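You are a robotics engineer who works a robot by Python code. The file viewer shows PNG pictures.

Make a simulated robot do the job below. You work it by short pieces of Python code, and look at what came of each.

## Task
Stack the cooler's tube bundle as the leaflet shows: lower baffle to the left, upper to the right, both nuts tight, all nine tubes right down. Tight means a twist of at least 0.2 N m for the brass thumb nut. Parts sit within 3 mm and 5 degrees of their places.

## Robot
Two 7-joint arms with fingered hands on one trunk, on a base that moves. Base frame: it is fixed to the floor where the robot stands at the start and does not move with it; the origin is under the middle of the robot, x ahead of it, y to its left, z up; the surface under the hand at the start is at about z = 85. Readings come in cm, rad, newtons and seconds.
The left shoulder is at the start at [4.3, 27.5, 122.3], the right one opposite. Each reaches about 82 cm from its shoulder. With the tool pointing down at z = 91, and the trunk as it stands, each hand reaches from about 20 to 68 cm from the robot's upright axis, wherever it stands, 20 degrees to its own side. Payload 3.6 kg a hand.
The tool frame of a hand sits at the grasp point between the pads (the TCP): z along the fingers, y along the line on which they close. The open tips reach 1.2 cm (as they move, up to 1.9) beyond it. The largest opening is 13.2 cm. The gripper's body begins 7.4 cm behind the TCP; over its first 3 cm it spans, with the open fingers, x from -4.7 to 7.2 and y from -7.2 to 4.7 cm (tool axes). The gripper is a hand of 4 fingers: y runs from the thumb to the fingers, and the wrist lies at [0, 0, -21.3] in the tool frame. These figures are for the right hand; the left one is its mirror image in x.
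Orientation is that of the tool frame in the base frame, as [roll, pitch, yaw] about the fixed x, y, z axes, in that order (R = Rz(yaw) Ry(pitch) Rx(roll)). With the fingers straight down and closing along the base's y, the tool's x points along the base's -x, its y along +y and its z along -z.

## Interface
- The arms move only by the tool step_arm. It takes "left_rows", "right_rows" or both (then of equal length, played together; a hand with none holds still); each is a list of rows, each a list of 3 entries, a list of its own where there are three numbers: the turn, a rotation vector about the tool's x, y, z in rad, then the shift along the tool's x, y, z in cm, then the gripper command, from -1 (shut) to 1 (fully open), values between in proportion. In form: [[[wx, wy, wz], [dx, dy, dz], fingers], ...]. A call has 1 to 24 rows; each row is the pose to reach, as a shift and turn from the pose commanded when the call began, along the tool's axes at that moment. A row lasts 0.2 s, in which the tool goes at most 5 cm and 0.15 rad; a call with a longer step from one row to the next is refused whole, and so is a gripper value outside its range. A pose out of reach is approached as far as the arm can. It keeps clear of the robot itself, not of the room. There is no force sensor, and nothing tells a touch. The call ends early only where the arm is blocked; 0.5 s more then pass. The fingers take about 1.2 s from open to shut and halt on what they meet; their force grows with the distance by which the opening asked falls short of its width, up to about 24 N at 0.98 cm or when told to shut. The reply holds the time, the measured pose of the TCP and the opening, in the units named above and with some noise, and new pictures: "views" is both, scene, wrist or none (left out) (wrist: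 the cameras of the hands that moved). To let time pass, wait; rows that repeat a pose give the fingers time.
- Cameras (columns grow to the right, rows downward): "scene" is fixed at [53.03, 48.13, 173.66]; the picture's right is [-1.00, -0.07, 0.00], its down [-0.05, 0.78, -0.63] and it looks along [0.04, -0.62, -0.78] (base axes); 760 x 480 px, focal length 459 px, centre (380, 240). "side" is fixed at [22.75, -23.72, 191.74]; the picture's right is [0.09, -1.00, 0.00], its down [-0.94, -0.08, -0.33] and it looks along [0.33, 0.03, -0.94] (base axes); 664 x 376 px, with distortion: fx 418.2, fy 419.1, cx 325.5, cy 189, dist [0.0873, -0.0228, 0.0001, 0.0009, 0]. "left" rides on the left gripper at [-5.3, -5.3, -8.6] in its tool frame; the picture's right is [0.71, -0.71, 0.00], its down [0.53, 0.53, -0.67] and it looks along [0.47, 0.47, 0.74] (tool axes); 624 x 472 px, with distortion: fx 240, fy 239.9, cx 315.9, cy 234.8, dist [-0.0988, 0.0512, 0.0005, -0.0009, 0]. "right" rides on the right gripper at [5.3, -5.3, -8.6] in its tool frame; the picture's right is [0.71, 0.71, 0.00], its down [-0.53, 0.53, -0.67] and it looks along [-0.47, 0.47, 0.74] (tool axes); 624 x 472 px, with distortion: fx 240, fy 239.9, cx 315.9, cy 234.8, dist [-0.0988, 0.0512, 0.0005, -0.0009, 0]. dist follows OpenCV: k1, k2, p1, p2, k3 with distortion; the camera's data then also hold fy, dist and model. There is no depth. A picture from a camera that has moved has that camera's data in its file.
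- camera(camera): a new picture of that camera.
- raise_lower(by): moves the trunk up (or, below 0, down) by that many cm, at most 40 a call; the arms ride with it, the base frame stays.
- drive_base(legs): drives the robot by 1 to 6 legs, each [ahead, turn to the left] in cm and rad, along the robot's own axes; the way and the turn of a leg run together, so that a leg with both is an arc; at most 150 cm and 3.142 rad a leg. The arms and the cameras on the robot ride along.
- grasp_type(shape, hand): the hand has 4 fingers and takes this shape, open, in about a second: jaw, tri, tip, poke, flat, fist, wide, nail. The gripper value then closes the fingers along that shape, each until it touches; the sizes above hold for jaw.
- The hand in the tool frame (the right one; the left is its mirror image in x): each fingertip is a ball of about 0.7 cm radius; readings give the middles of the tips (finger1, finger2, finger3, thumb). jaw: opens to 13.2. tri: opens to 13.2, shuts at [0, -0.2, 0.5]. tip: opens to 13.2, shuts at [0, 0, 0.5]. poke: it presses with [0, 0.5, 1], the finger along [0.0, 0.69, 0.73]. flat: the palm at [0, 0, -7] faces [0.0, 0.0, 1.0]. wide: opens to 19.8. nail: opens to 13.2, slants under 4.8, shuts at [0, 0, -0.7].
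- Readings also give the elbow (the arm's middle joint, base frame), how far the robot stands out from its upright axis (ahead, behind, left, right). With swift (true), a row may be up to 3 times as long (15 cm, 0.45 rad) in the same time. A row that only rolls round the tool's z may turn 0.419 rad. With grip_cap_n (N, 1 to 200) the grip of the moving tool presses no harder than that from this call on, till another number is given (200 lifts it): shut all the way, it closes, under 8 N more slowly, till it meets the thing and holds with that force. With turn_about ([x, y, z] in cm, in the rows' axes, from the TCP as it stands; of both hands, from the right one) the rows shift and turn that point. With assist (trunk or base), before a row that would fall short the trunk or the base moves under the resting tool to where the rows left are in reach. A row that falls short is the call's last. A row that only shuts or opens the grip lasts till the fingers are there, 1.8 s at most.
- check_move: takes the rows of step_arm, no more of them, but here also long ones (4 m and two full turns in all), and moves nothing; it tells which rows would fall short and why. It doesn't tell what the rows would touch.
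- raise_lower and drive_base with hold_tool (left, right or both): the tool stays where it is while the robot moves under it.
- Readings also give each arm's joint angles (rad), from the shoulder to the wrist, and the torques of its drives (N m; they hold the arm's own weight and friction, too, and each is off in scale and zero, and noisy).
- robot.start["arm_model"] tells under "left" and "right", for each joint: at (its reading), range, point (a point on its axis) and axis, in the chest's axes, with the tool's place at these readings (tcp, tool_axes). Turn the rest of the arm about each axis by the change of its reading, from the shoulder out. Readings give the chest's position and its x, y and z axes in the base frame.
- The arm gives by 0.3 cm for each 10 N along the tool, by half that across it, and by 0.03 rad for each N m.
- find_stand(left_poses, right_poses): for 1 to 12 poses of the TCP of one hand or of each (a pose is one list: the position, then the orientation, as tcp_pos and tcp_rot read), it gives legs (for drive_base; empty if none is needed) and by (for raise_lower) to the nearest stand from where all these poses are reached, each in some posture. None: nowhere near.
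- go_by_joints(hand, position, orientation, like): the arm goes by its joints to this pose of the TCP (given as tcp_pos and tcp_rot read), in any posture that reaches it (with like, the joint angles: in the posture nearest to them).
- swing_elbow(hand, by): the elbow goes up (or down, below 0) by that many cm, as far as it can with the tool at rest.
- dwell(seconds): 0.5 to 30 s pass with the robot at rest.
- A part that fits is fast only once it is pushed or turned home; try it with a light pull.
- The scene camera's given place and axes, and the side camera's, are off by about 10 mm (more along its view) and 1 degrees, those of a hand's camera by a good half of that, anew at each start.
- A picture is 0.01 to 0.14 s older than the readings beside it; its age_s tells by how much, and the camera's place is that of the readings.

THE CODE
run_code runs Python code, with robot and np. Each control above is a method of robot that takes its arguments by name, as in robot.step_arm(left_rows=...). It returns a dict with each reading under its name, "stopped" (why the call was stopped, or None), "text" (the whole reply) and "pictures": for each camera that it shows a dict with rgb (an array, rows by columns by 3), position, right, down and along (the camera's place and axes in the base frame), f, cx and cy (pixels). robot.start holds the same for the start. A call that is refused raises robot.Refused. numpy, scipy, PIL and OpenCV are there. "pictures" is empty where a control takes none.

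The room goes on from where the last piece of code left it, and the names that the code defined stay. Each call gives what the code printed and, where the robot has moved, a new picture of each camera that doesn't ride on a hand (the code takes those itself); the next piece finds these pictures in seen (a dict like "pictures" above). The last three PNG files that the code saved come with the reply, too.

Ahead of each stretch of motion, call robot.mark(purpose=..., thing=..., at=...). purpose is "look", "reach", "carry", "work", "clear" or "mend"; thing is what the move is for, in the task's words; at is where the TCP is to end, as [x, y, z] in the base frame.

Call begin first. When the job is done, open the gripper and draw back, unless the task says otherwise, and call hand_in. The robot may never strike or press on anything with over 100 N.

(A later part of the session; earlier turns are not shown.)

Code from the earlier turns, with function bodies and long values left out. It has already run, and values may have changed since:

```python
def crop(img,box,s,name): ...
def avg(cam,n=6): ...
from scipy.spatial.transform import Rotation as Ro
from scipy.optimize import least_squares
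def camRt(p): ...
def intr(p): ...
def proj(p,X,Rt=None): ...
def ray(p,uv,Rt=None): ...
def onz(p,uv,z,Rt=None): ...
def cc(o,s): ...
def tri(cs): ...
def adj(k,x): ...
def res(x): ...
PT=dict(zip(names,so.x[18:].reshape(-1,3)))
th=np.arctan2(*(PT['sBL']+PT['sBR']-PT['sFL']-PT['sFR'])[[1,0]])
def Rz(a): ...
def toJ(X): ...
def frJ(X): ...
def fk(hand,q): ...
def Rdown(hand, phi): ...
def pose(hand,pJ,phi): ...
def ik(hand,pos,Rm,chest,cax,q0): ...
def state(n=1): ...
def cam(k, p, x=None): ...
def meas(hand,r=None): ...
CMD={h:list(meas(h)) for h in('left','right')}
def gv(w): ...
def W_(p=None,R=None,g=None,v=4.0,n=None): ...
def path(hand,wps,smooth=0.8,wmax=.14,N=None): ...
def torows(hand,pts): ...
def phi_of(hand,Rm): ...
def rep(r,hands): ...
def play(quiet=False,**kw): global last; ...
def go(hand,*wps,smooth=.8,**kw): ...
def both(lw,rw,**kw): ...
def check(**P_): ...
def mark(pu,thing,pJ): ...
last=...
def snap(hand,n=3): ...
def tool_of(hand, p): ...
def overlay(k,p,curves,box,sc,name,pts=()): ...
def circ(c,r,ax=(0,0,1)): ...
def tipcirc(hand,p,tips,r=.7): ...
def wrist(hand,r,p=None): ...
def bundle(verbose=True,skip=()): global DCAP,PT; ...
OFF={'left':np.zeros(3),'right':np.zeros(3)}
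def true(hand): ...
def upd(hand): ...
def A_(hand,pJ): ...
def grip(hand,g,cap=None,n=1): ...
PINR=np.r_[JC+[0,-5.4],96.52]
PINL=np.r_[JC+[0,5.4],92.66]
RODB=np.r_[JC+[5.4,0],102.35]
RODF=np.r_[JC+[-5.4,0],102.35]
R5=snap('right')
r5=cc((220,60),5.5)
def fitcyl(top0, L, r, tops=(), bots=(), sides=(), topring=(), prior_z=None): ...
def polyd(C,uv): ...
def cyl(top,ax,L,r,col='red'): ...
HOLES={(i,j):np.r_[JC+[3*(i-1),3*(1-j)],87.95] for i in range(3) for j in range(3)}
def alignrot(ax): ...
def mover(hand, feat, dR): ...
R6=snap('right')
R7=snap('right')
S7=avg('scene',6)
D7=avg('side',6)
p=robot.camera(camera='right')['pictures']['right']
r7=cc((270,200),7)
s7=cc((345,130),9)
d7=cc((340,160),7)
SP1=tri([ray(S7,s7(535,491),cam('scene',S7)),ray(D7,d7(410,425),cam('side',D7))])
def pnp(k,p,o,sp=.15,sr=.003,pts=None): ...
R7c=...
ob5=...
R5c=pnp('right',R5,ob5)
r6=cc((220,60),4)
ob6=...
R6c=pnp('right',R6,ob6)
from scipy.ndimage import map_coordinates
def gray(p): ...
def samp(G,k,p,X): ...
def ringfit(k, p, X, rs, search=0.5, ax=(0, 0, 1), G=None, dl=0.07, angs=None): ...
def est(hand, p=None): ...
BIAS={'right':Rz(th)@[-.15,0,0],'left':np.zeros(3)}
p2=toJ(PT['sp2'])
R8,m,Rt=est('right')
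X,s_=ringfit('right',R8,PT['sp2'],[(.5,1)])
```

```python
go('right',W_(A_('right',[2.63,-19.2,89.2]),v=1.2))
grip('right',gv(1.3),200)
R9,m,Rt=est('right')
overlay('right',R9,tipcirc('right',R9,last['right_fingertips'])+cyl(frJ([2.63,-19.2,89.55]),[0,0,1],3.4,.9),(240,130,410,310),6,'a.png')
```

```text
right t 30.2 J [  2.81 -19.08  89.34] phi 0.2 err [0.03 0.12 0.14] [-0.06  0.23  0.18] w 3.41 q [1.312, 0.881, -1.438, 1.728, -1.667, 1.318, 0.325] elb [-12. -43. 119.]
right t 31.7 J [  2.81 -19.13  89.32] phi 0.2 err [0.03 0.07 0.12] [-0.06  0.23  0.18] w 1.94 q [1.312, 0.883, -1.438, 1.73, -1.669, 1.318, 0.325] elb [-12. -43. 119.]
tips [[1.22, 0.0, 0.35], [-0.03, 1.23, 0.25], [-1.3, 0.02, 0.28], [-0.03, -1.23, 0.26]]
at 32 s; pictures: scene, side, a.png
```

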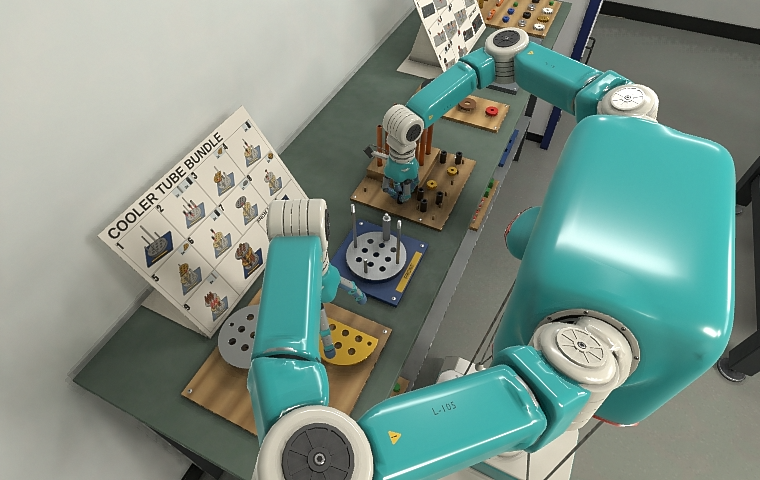

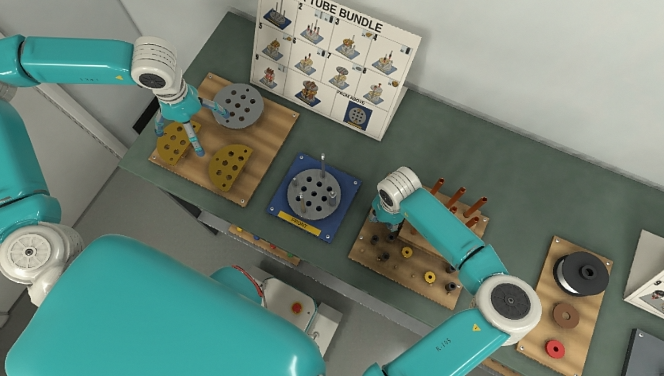

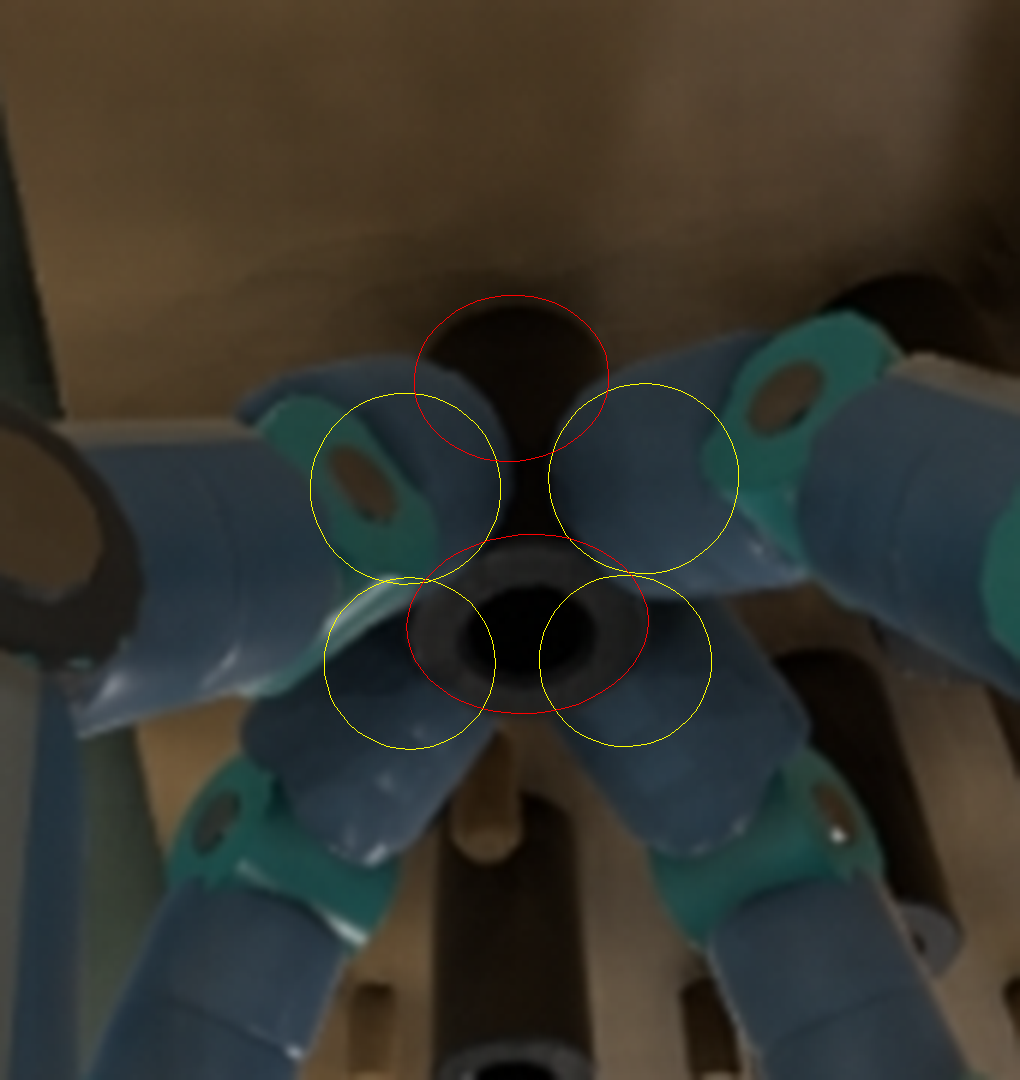

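```python
mark('carry','short spacer 1',[PINL[0],PINL[1],91.1])
go('right',W_(CMD['right'][0]+[0,0,4],v=2),W_(A_('right',[1.5,-15,101]),v=4),W_(A_('right',[.1,-5,102.5]),v=4),W_(A_('right',[PINL[0],PINL[1]-1.5,101]),v=4),W_(A_('right',[PINL[0],PINL[1],96.8]),v=2))
R9,m,Rt=est('right'); L9=snap('left'); print(toJ(m),last['right_fingertips'])
def jigcurves(): return [(circ(frJ(h),.7),'lime') for h in HOLES.values()]+sum([cyl(frJ(x),[0,0,1],x[2]-87.95,.4,'cyan') for x in(PINR,PINL,RODF,RODB)],[])
def jigpose(k,p,z=87.95,r=.7,use=None,sp=.12,minsc=.6,verbose=True):
    o={};pts={}
    for ij,h in HOLES.items():
        if use is not None and ij not in use: continue
        X=frJ([h[0],h[1],z]); uv=proj(p,X,cam(k,p))[0]
        if not(8<uv[0]<p['rgb'].shape[1]-8 and 8<uv[1]<p['rgb'].shape[0]-8): continue
        Y,s_=ringfit(k,p,X,[(r,1)],search=.4,dl=.12)
        if s_>minsc: o[ij]=proj(p,Y,cam(k,p))[0]; pts[ij]=X
    if verbose: print('holes',list(o))
    return pnp(k,p,o,sp=sp,sr=.002,pts=pts) if len(o)>=2 else p
R9c=jigpose('right',R9); L9c=jigpose('left',L9)
tp,Rt=tool_of('right',R9c)
top,s_=ringfit('right',R9c,tp+[0,0,.33],[(.5,1)]); print(toJ(top),s_)
overlay('right',R9c,jigcurves()+cyl(top,[0,0,1],3.4,.9),(220,60,480,310),5,'a.png')
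overlay('left',L9c,jigcurves()+cyl(top,[0,0,1],3.4,.9),(280,230,400,380),8,'b.png')
```

```text
right t 34.8 J [ 0.31  5.39 96.77] phi 0.2 err [ 0.04  0.01 -0.03] [-0.15  0.15  0.18] w 1.73 q [1.637, 0.271, -1.405, 1.354, -1.504, 1.449, 0.6] elb [ -8. -22. 122.]
[ 0.16  5.35 96.77] [[1.18, 0.05, 0.38], [0.05, 1.14, 0.4], [-1.32, 0.04, 0.3], [0.03, -1.25, 0.41]]
holes [(0, 2), (1, 0), (1, 1), (1, 2), (2, 0), (2, 1), (2, 2)]
pnp shift [ 0.11  0.01 -0.09] rot [-0.   -0.03 -0.08] rms 0.154
holes [(0, 0), (0, 1), (0, 2), (2, 0), (2, 1)]
pnp shift [-0.   -0.    0.02] rot [-0.02 -0.    0.  ] rms 0.06649999999999999
[ 0.32  5.38 97.  ] 0.972118839510811
at 35 s; pictures: scene, side, a.png, b.png
```

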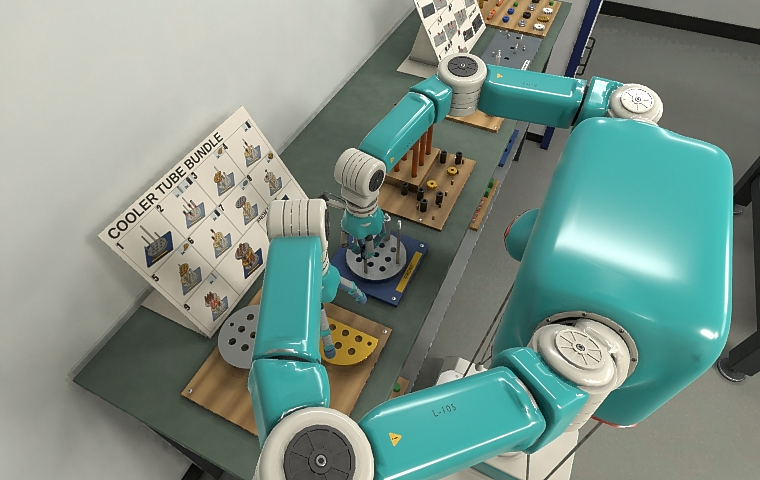

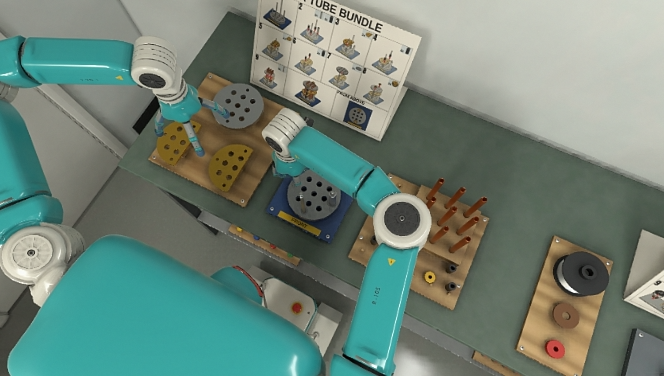

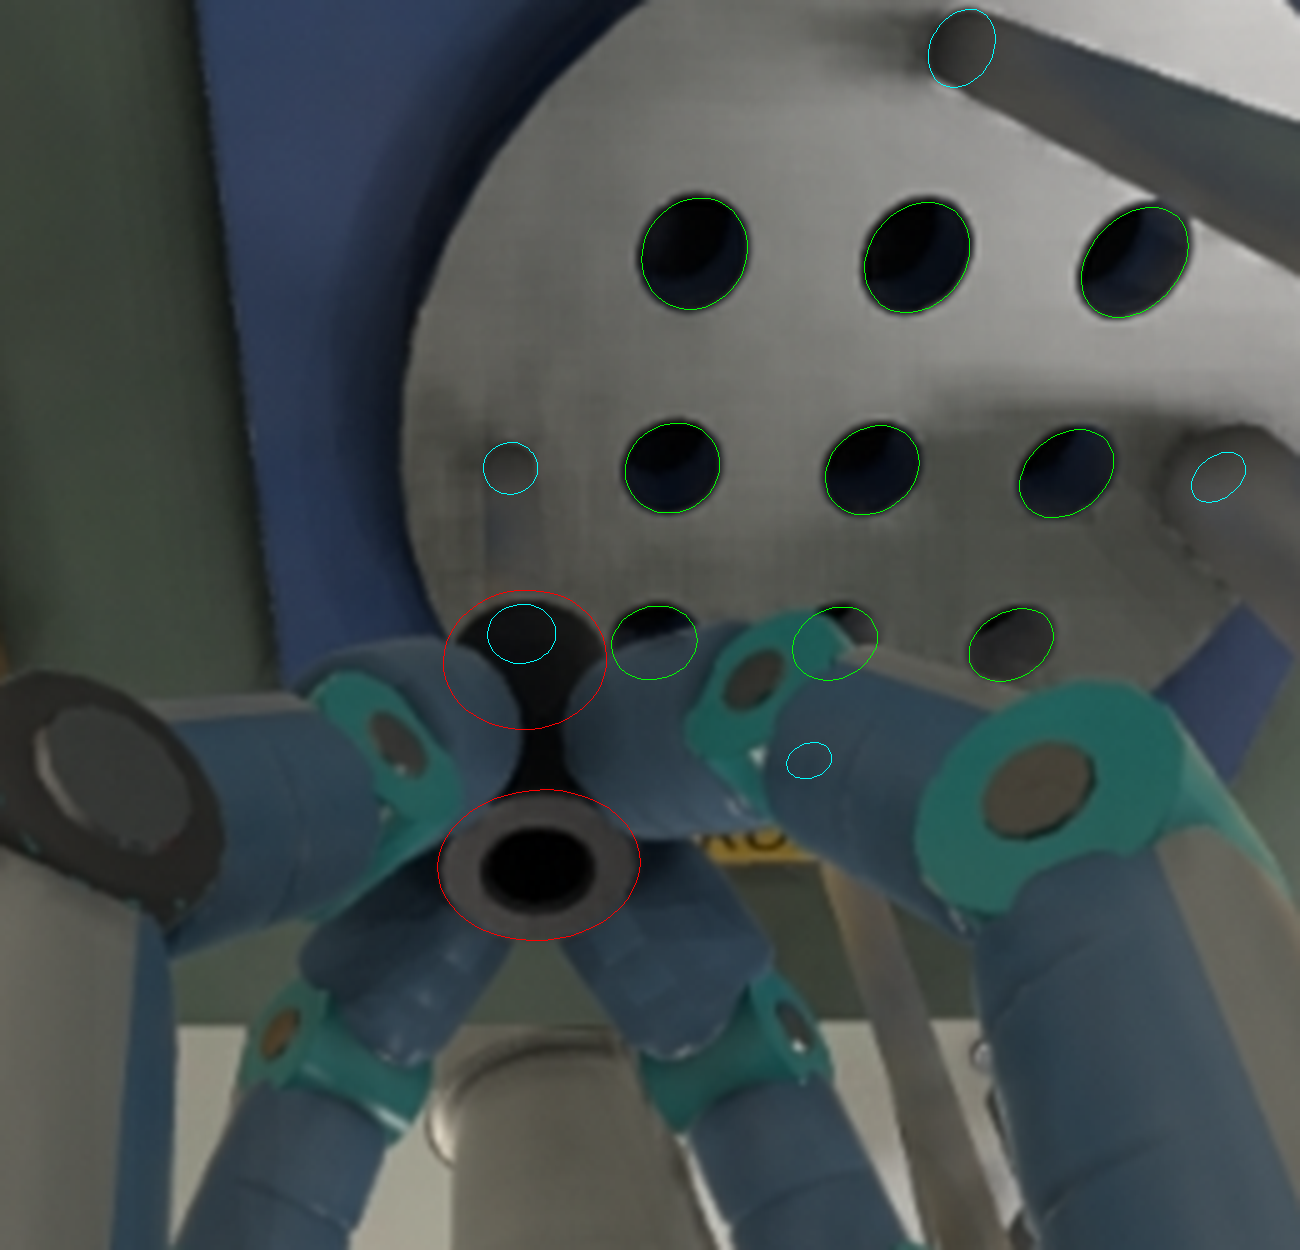

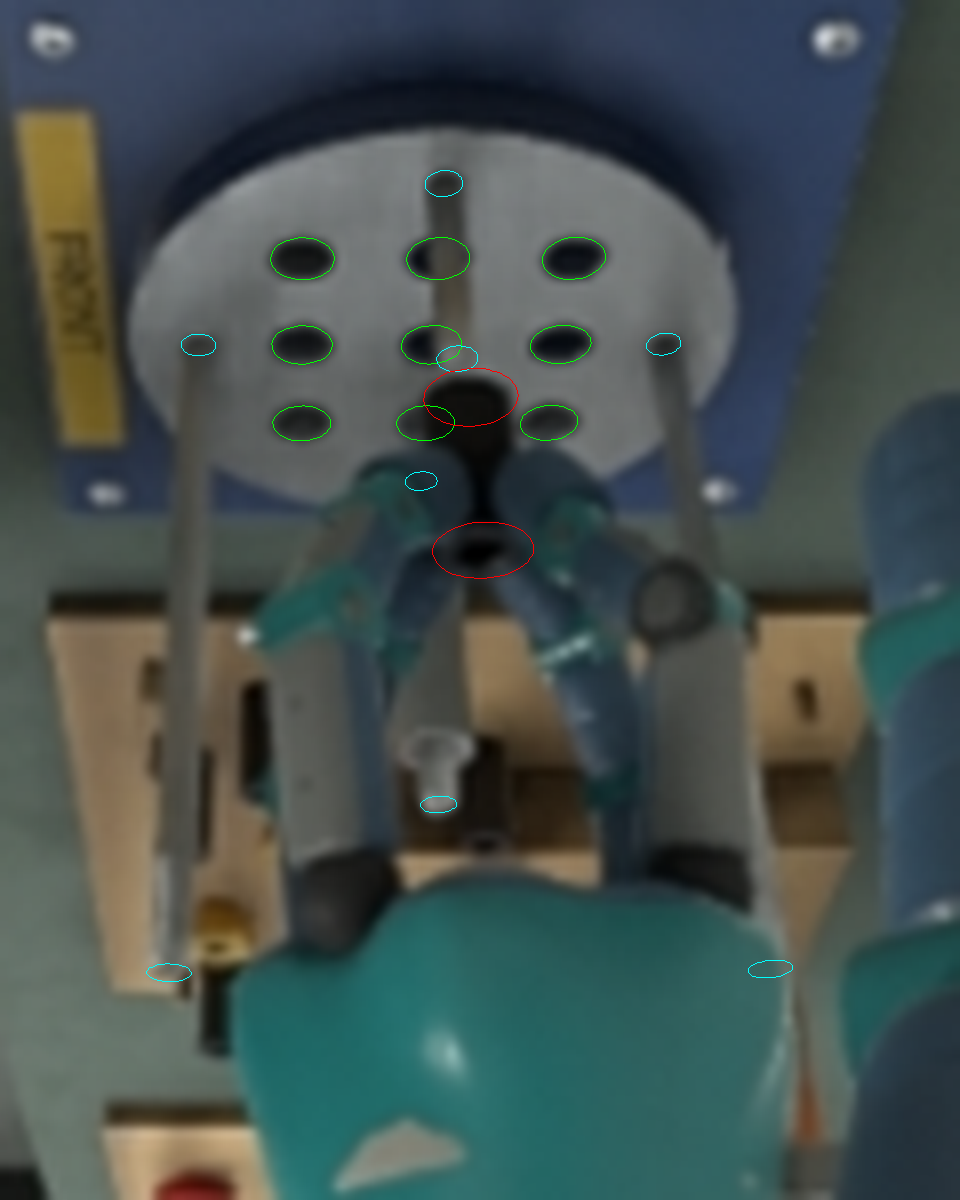

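```python
def rel(hand,dJ,base=None): return (CMD[hand][0] if base is None else base)+Rz(th)@np.array(dJ,float)
b0=CMD['right'][0].copy()
go('right',W_(rel('right',[-.17,.01,-.4]),n=2),W_(rel('right',[-.17,.01,-2.2]),v=.6),W_(rel('right',[-.17,.01,-4.9]),v=1.6),W_(rel('right',[-.17,.01,-5.65]),v=.7))
R10,m,Rt=est('right'); L10=snap('left'); print(toJ(m),last['right_fingertips'])
X,s_=ringfit('right',R10,m+[0,0,.33],[(.5,1)]); print(toJ(X),s_)
overlay('right',R10,jigcurves(),(220,60,480,310),4,'a.png')
overlay('left',L10,jigcurves(),(280,230,400,380),6,'b.png')
```

```text
right t 37.3 J [ 0.15  5.38 91.08] phi 0.2 err [ 0.05 -0.01 -0.07] [-0.15  0.15  0.18] w 1.73 q [1.555, 0.23, -1.47, 1.326, -1.574, 1.368, 0.6] elb [ -8. -22. 118.]
[-0.02  5.35 91.15] [[1.18, 0.05, 0.38], [0.05, 1.14, 0.4], [-1.36, 0.01, 0.38], [0.03, -1.25, 0.41]]
[ 0.61  5.32 91.48] 0.4054342012820433
at 37 s; pictures: scene, side, a.png, b.png
```

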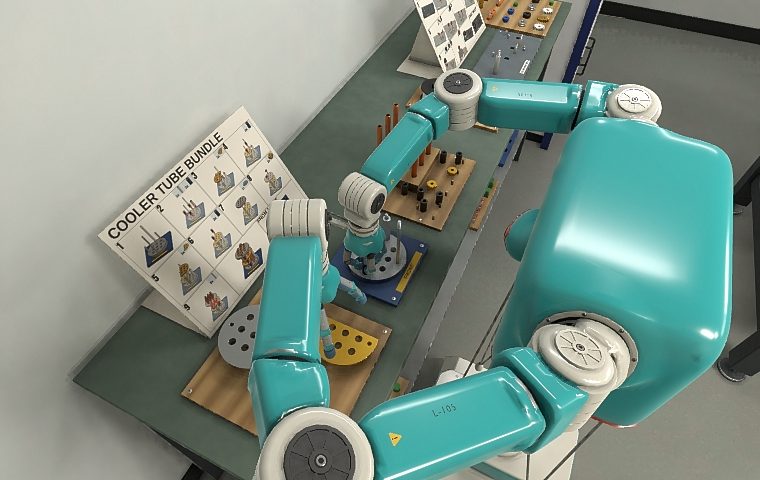

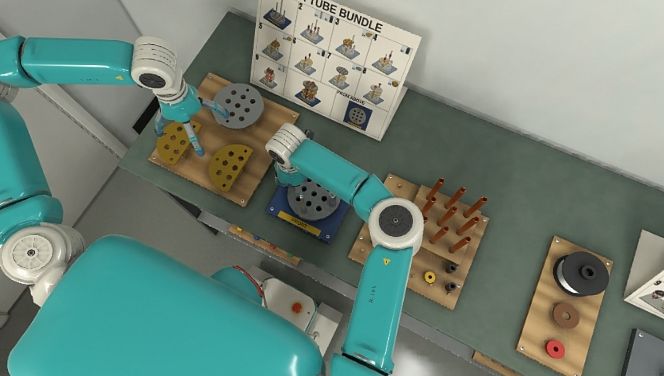

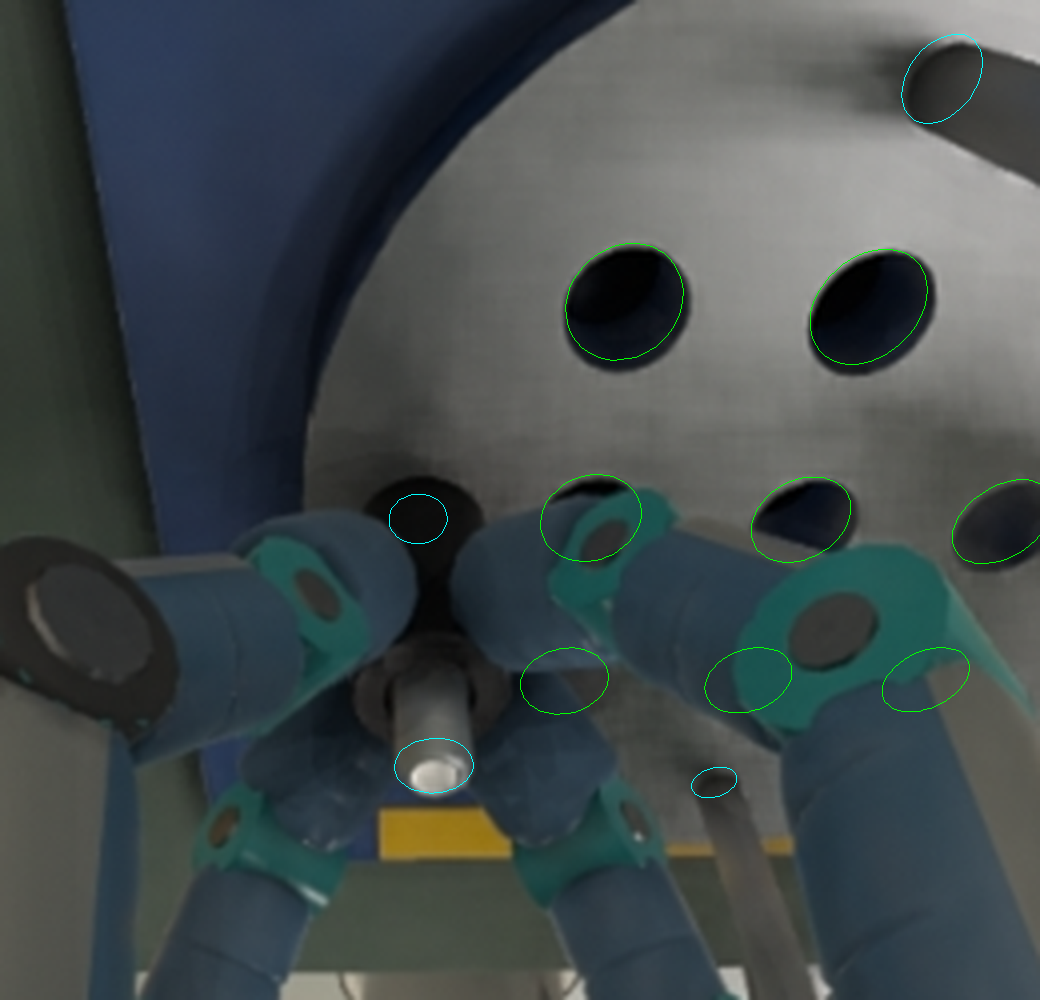

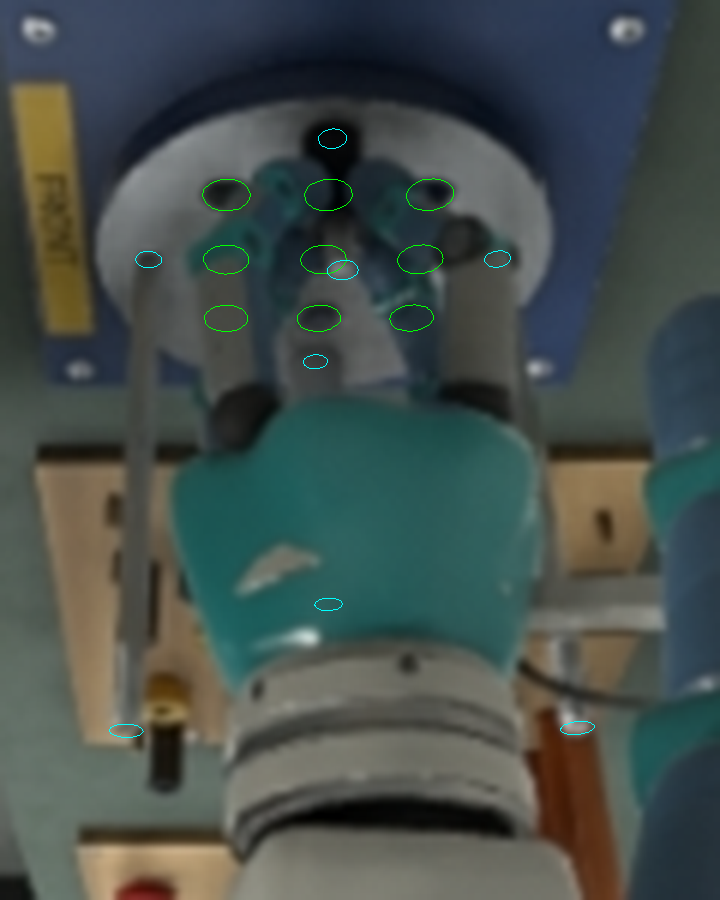

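```python
BIAS['right']=Rz(th)@[-.08,0,-.08]; OFF['right']=BIAS['right'].copy()
def est(hand,p=None):
    p=p or snap(hand); tp,Rt=tool_of(hand,p); b=BIAS[hand]
    m=((tp+CB[hand])+(meas(hand)[0]+b)+(CMD[hand][0]+b))/3; q=dict(p); q['position']=p['position']+(m-tp); return q,m,Rt
CB={'right':Rz(th)@[.05,0,-.12],'left':np.zeros(3)}
mark('clear','short spacer 1',[PINL[0],PINL[1],100])
grip('right',gv(3.2))
p4=toJ(PT['sp4'])
mark('reach','short spacer 2',[p4[0],p4[1],89.2])
go('right',W_(rel('right',[0,0,7]),v=3),W_(A_('right',[0,2,101]),v=4),W_(A_('right',[-.3,-7,101]),v=4),W_(A_('right',[p4[0]+.5,p4[1]+2,97]),Rdown('right',34),v=4),W_(A_('right',[p4[0],p4[1],94.5]),v=3),W_(A_('right',[p4[0],p4[1],91.5]),v=2))
def hover_spacer(X0,z=89.5,name='a.png'):
    q,m,Rt=est('right'); X0=np.array([X0[0],X0[1],z]); X,s_=ringfit('right',q,X0,[(.5,1)],search=.7); print('spacer',toJ(X),round(s_,2),'hand',toJ(m))
    overlay('right',q,tipcirc('right',q,last['right_fingertips'])+cyl(X,[0,0,1],3.35,.9),(200,80,440,350),4.5,name); return X,m,s_
X,m,s_=hover_spacer(PT['sp4'])
```

```text
right t 38.7 J [ 0.12  5.39 91.12] phi 0.2 err [ 0.02  0.   -0.03] [-0.06  0.23  0.18] w 3.31 q [1.555, 0.23, -1.47, 1.328, -1.574, 1.37, 0.602] elb [ -8. -22. 118.]
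tips [[2.25, -0.06, 0.5], [-0.05, 2.21, 0.54], [-2.29, 0.03, 0.47], [0.06, -2.34, 0.5]]
right t 42.0 J [ -3.75 -19.28  91.59] phi 33.8 err [ 0.08 -0.    0.01] [-0.09  0.02 -0.18] w 3.31 q [1.33, 1.007, -1.424, 2.04, -1.679, 1.349, -0.07] elb [-14. -46. 120.]
spacer [ -3.75 -19.24  89.5 ] 0.95 hand [ -3.87 -19.3   91.49]
at 42 s; pictures: scene, side, a.png
```

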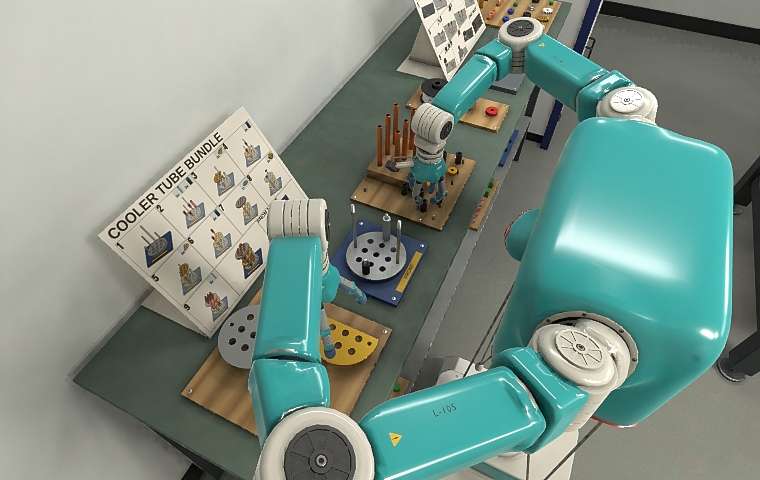

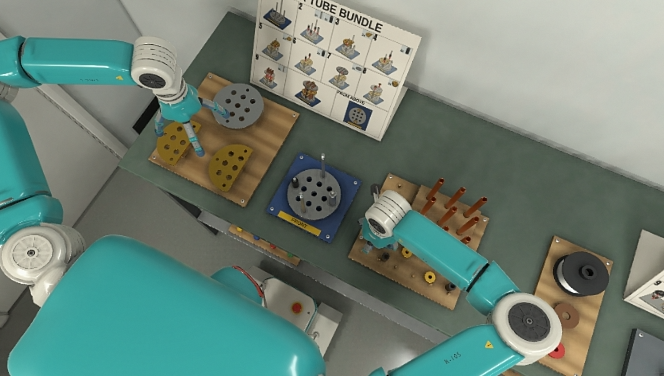

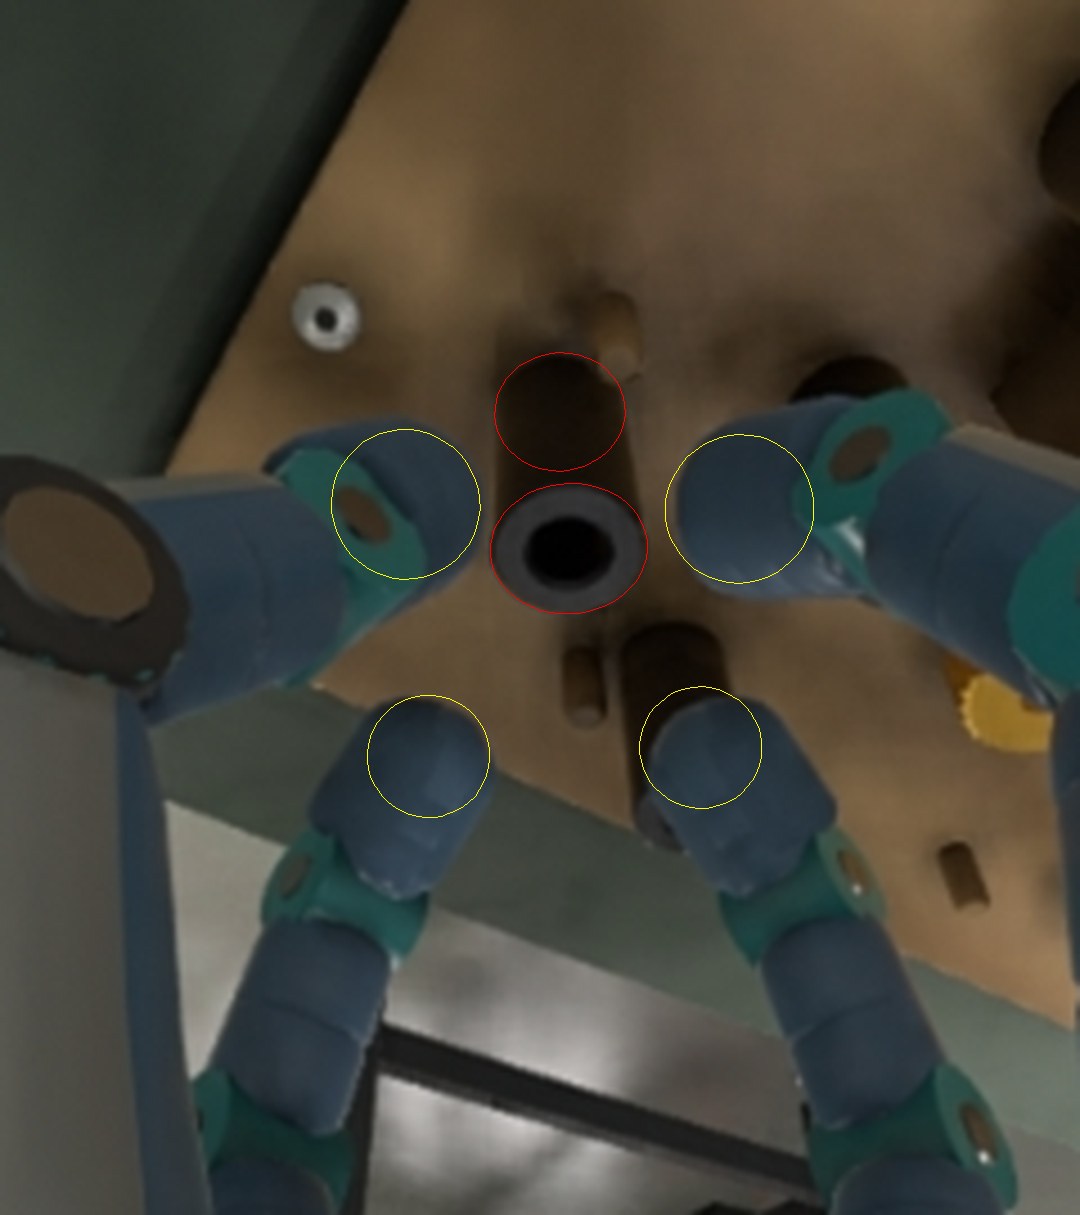

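```python
go('right',W_(rel('right',[.06,.04,-2.3]),v=1.2))
grip('right',gv(1.3))
mark('carry','short spacer 2',[RODB[0],RODB[1],96])
go('right',W_(rel('right',[0,0,4.5]),v=2),W_(A_('right',[-1,-15,103]),v=4),W_(A_('right',[3,-6,108]),Rdown('right',0),v=4),W_(A_('right',[RODB[0],RODB[1],107.5]),v=3),W_(A_('right',[RODB[0],RODB[1],106.3]),v=1))
def hover_rod(z=87.95,r=.7,use=None,dz=.3,lbox=(260,300,420,450)):
    q,m,Rt=est('right'); Lq=snap('left'); print('hand',toJ(m),last['right_fingertips'])
    qc=jigpose('right',q,z=z,r=r,use=use); tp,Rt=tool_of('right',qc)
    top,s_=ringfit('right',qc,tp+[0,0,dz],[(.5,1)]); print('top',toJ(top),round(s_,2),'tool',Rt.T@(top-tp))
    overlay('right',qc,jigcurves()+cyl(top,[0,0,1],3.3,.9),(200,60,440,310),5,'a.png')
    overlay('left',Lq,jigcurves()+cyl(top,[0,0,1],3.3,.9),lbox,8,'b.png'); return qc,Lq,top
qc,Lq,top=hover_rod()
```

```text
right t 43.1 J [ -3.96 -19.28  89.41] phi 33.8 err [-0.2  -0.04  0.13] [-0.09  0.02 -0.18] w 3.31 q [1.293, 0.984, -1.445, 2.021, -1.73, 1.321, -0.066] elb [-14. -46. 118.]
right t 44.4 J [ -3.98 -19.29  89.4 ] phi 33.8 err [-0.21 -0.05  0.12] [-0.09  0.02 -0.18] w 1.61 q [1.293, 0.984, -1.445, 2.021, -1.73, 1.321, -0.066] elb [-14. -46. 118.]
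tips [[1.28, -0.06, 0.37], [0.0, 1.42, 0.38], [-1.36, 0.04, 0.34], [0.01, -1.13, 0.4]]
right t 47.8 J [  5.68   0.08 106.49] phi 0.2 err [0.08 0.1  0.11] [ 0.11 -0.1   0.24] w 1.61 q [1.759, 0.426, -1.335, 1.258, -1.37, 1.585, 0.394] elb [ -8. -26. 127.]
hand [  5.56   0.01 106.34] [[1.28, -0.06, 0.37], [0.0, 1.42, 0.38], [-1.36, 0.04, 0.34], [0.01, -1.13, 0.4]]
holes [(0, 0), (0, 2), (1, 0), (1, 2), (2, 0), (2, 2)]
pnp shift [ 0.   -0.    0.04] rot [-0.01  0.02 -0.03] rms 0.26599999999999996
top [  5.52  -0.05 106.68] 0.99 tool [ 0.02  0.07 -0.3 ]
at 48 s; pictures: scene, side, a.png, b.png
```

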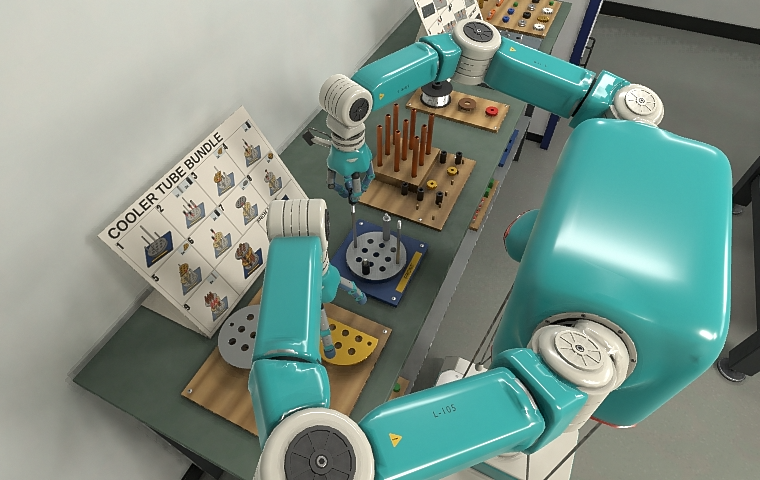

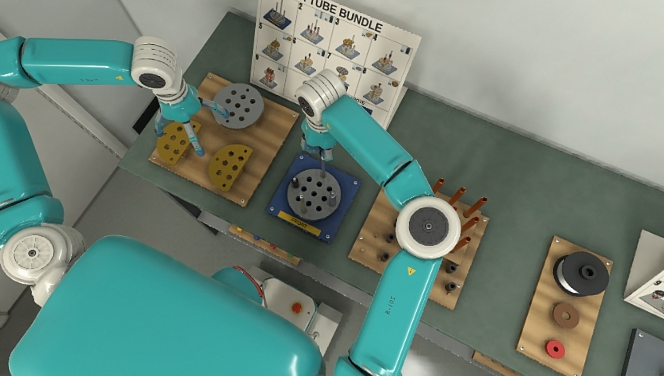

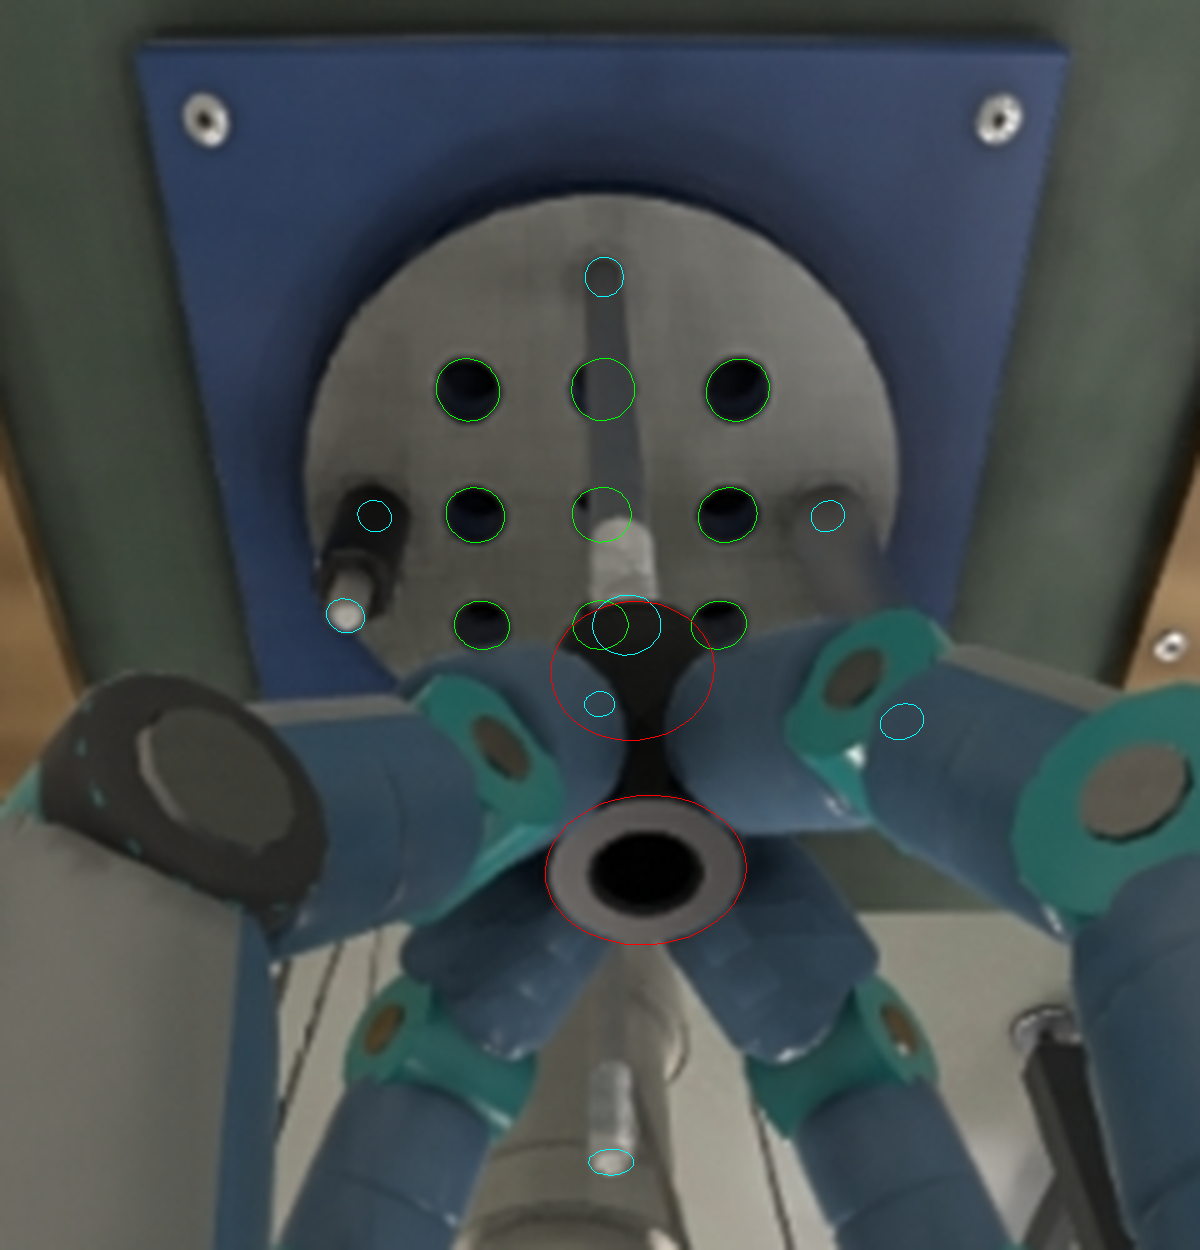

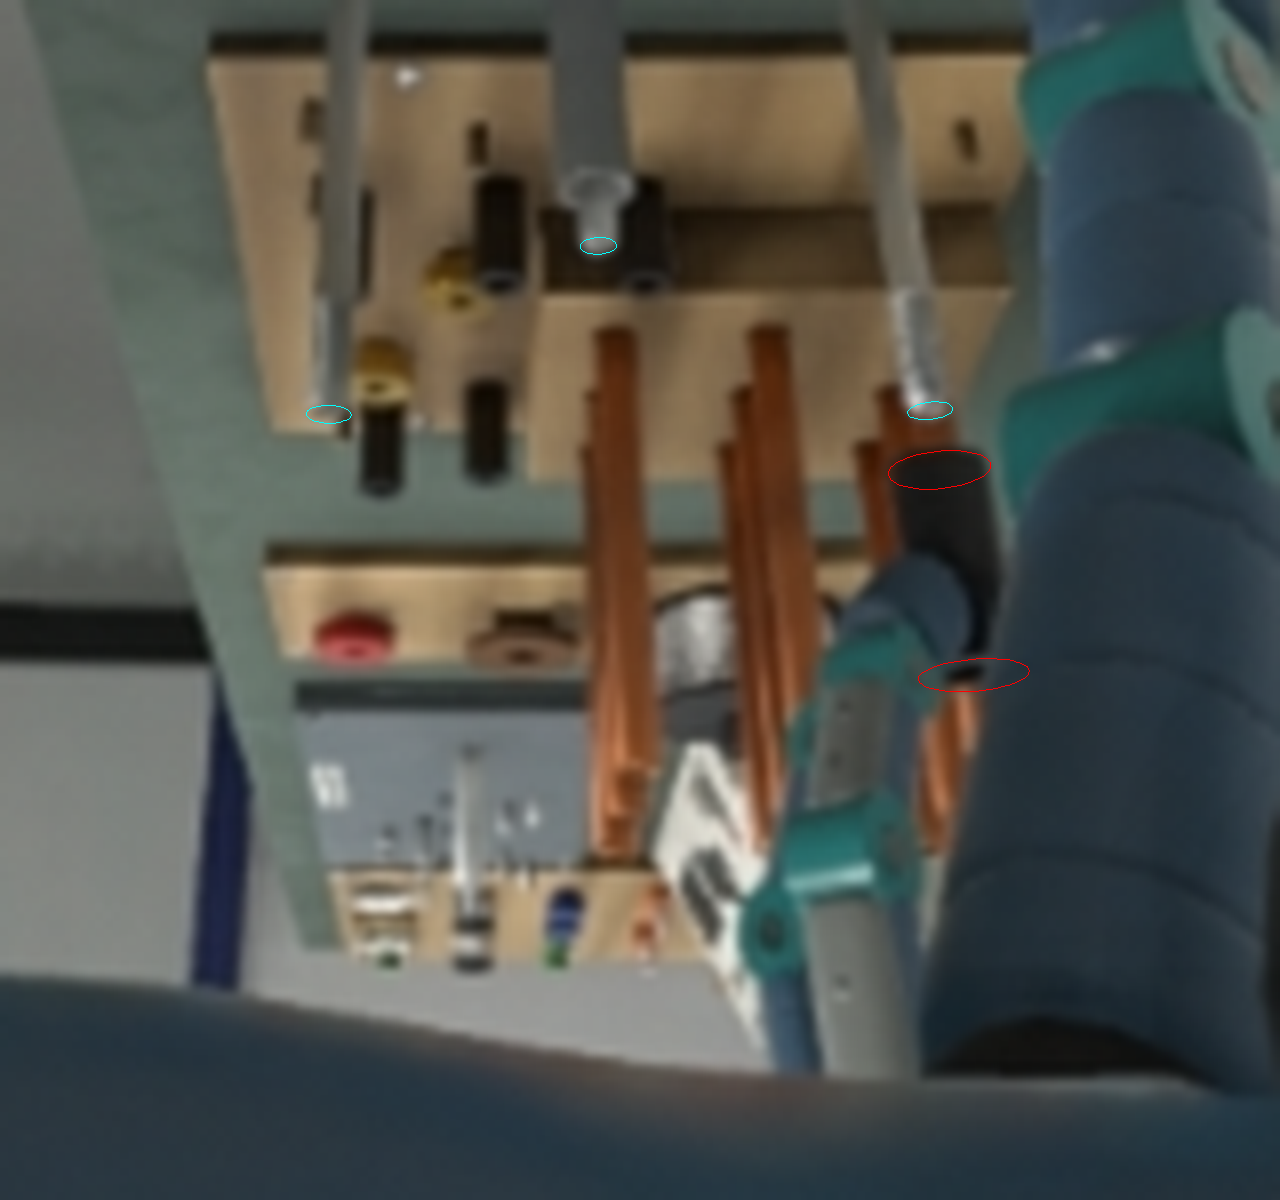

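```python
def insert_rod(dxy,zend):
    z0=toJ(CMD['right'][0]+OFF['right'])[2]; dx,dy=dxy
    go('right',W_(rel('right',[dx,dy,-.35]),n=1.5),W_(rel('right',[dx,dy,-2.2]),v=.65),W_(rel('right',[dx,dy,zend-z0+.8]),v=2.2),W_(rel('right',[dx,dy,zend-z0]),v=1))
    q=snap('right',1); print(last['right_fingertips']); return q
q=insert_rod([-.04,.03],96.1)
crop(q['rgb'],(200,100,440,450),3,'b.png')
crop(snap('left',1)['rgb'],(260,230,420,420),5,'c.png')
```

```text
right t 50.5 J [ 5.45  0.11 96.31] phi 0.2 err [-0.11  0.1   0.13] [ 0.19 -0.19  0.24] w 1.61 q [1.609, 0.38, -1.428, 1.29, -1.491, 1.429, 0.422] elb [ -7. -26. 121.]
[[1.28, -0.06, 0.37], [0.0, 1.42, 0.38], [-1.22, 0.04, 0.44], [0.02, -1.29, 0.37]]
at 50 s; pictures: scene, side, b.png, c.png
```

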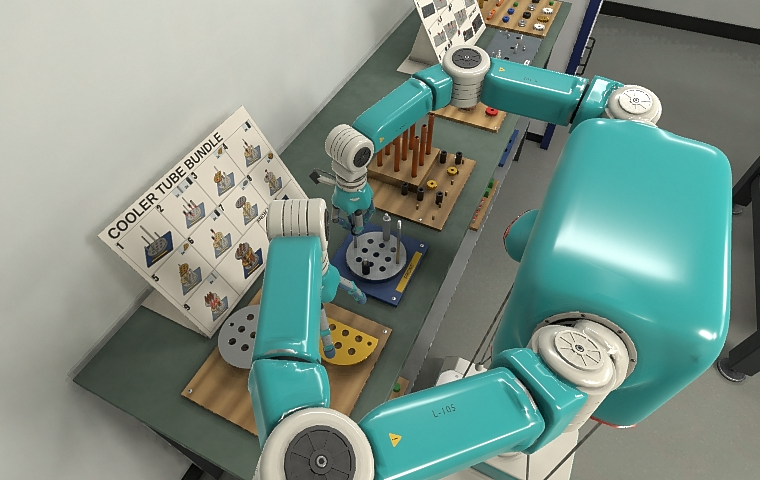

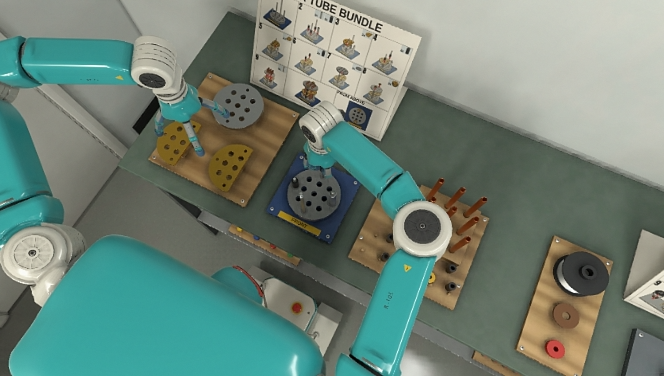

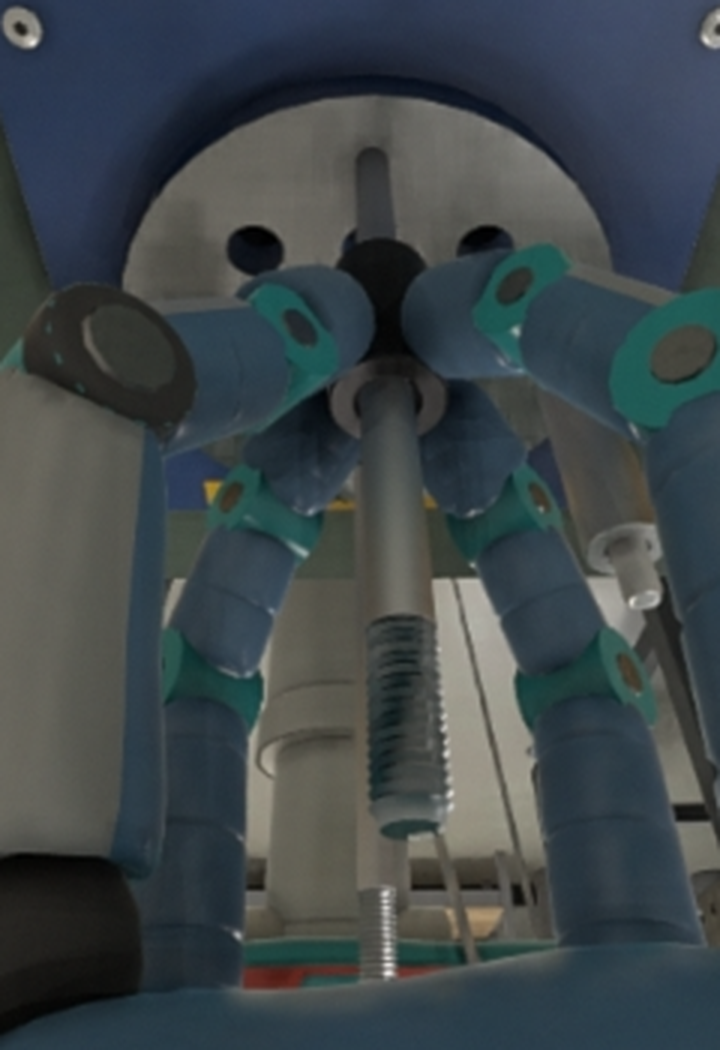

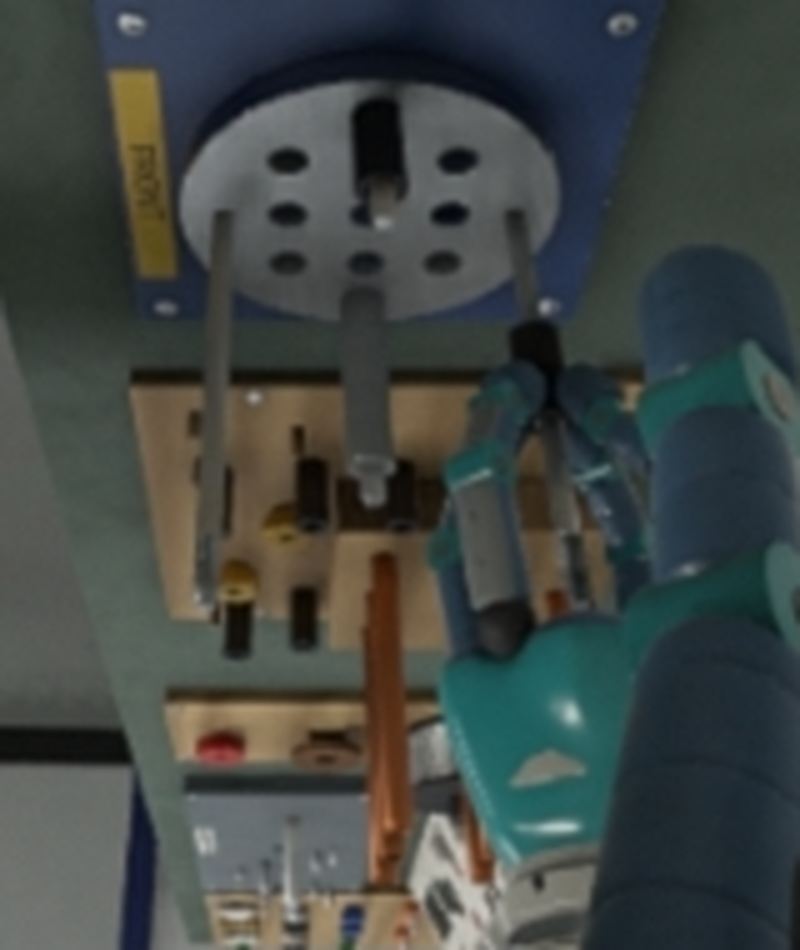

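```python
Qrod=q
mark('clear','short spacer 2',[RODB[0],RODB[1],105])
grip('right',gv(3.2))
p5=toJ(PT['sp5'])
mark('reach','short spacer 3',[p5[0],p5[1],89.2])
go('right',W_(rel('right',[0,0,9.8]),v=3),W_(A_('right',[2,-7,105.5]),v=4),W_(A_('right',[p5[0]+1,p5[1]+4,99]),Rdown('right',20),v=4),W_(A_('right',[p5[0],p5[1],95]),v=3),W_(A_('right',[p5[0],p5[1],91.5]),v=2))
X,m,s_=hover_spacer(PT['sp5'])
overlay('left',snap('left',2),cyl(frJ([*RODB[:2],91.25]),[0,0,1],3.3,.9)+cyl(frJ([*PINL[:2],91.25]),[0,0,1],3.3,.9),(280,230,400,380),6,'b.png')
```

```text
right t 51.8 J [ 5.57  0.08 96.16] phi 0.4 err [ 0.01  0.07 -0.02] [ 0.11 -0.1   0.35] w 3.09 q [1.607, 0.379, -1.429, 1.29, -1.491, 1.428, 0.422] elb [ -7. -26. 121.]
tips [[2.23, 0.1, 0.55], [0.02, 2.25, 0.5], [-2.24, 0.06, 0.48], [-0.02, -2.15, 0.54]]
right t 55.1 J [ -6.58 -23.32  91.64] phi 19.7 err [-0.07  0.03  0.06] [ 0.04  0.17 -0.28] w 3.14 q [1.33, 1.166, -1.471, 2.176, -1.679, 1.295, 0.157] elb [-17. -49. 121.]
spacer [ -6.43 -23.37  89.5 ] 0.89 hand [ -6.68 -23.4   91.52]
at 55 s; pictures: scene, side, a.png, b.png
```

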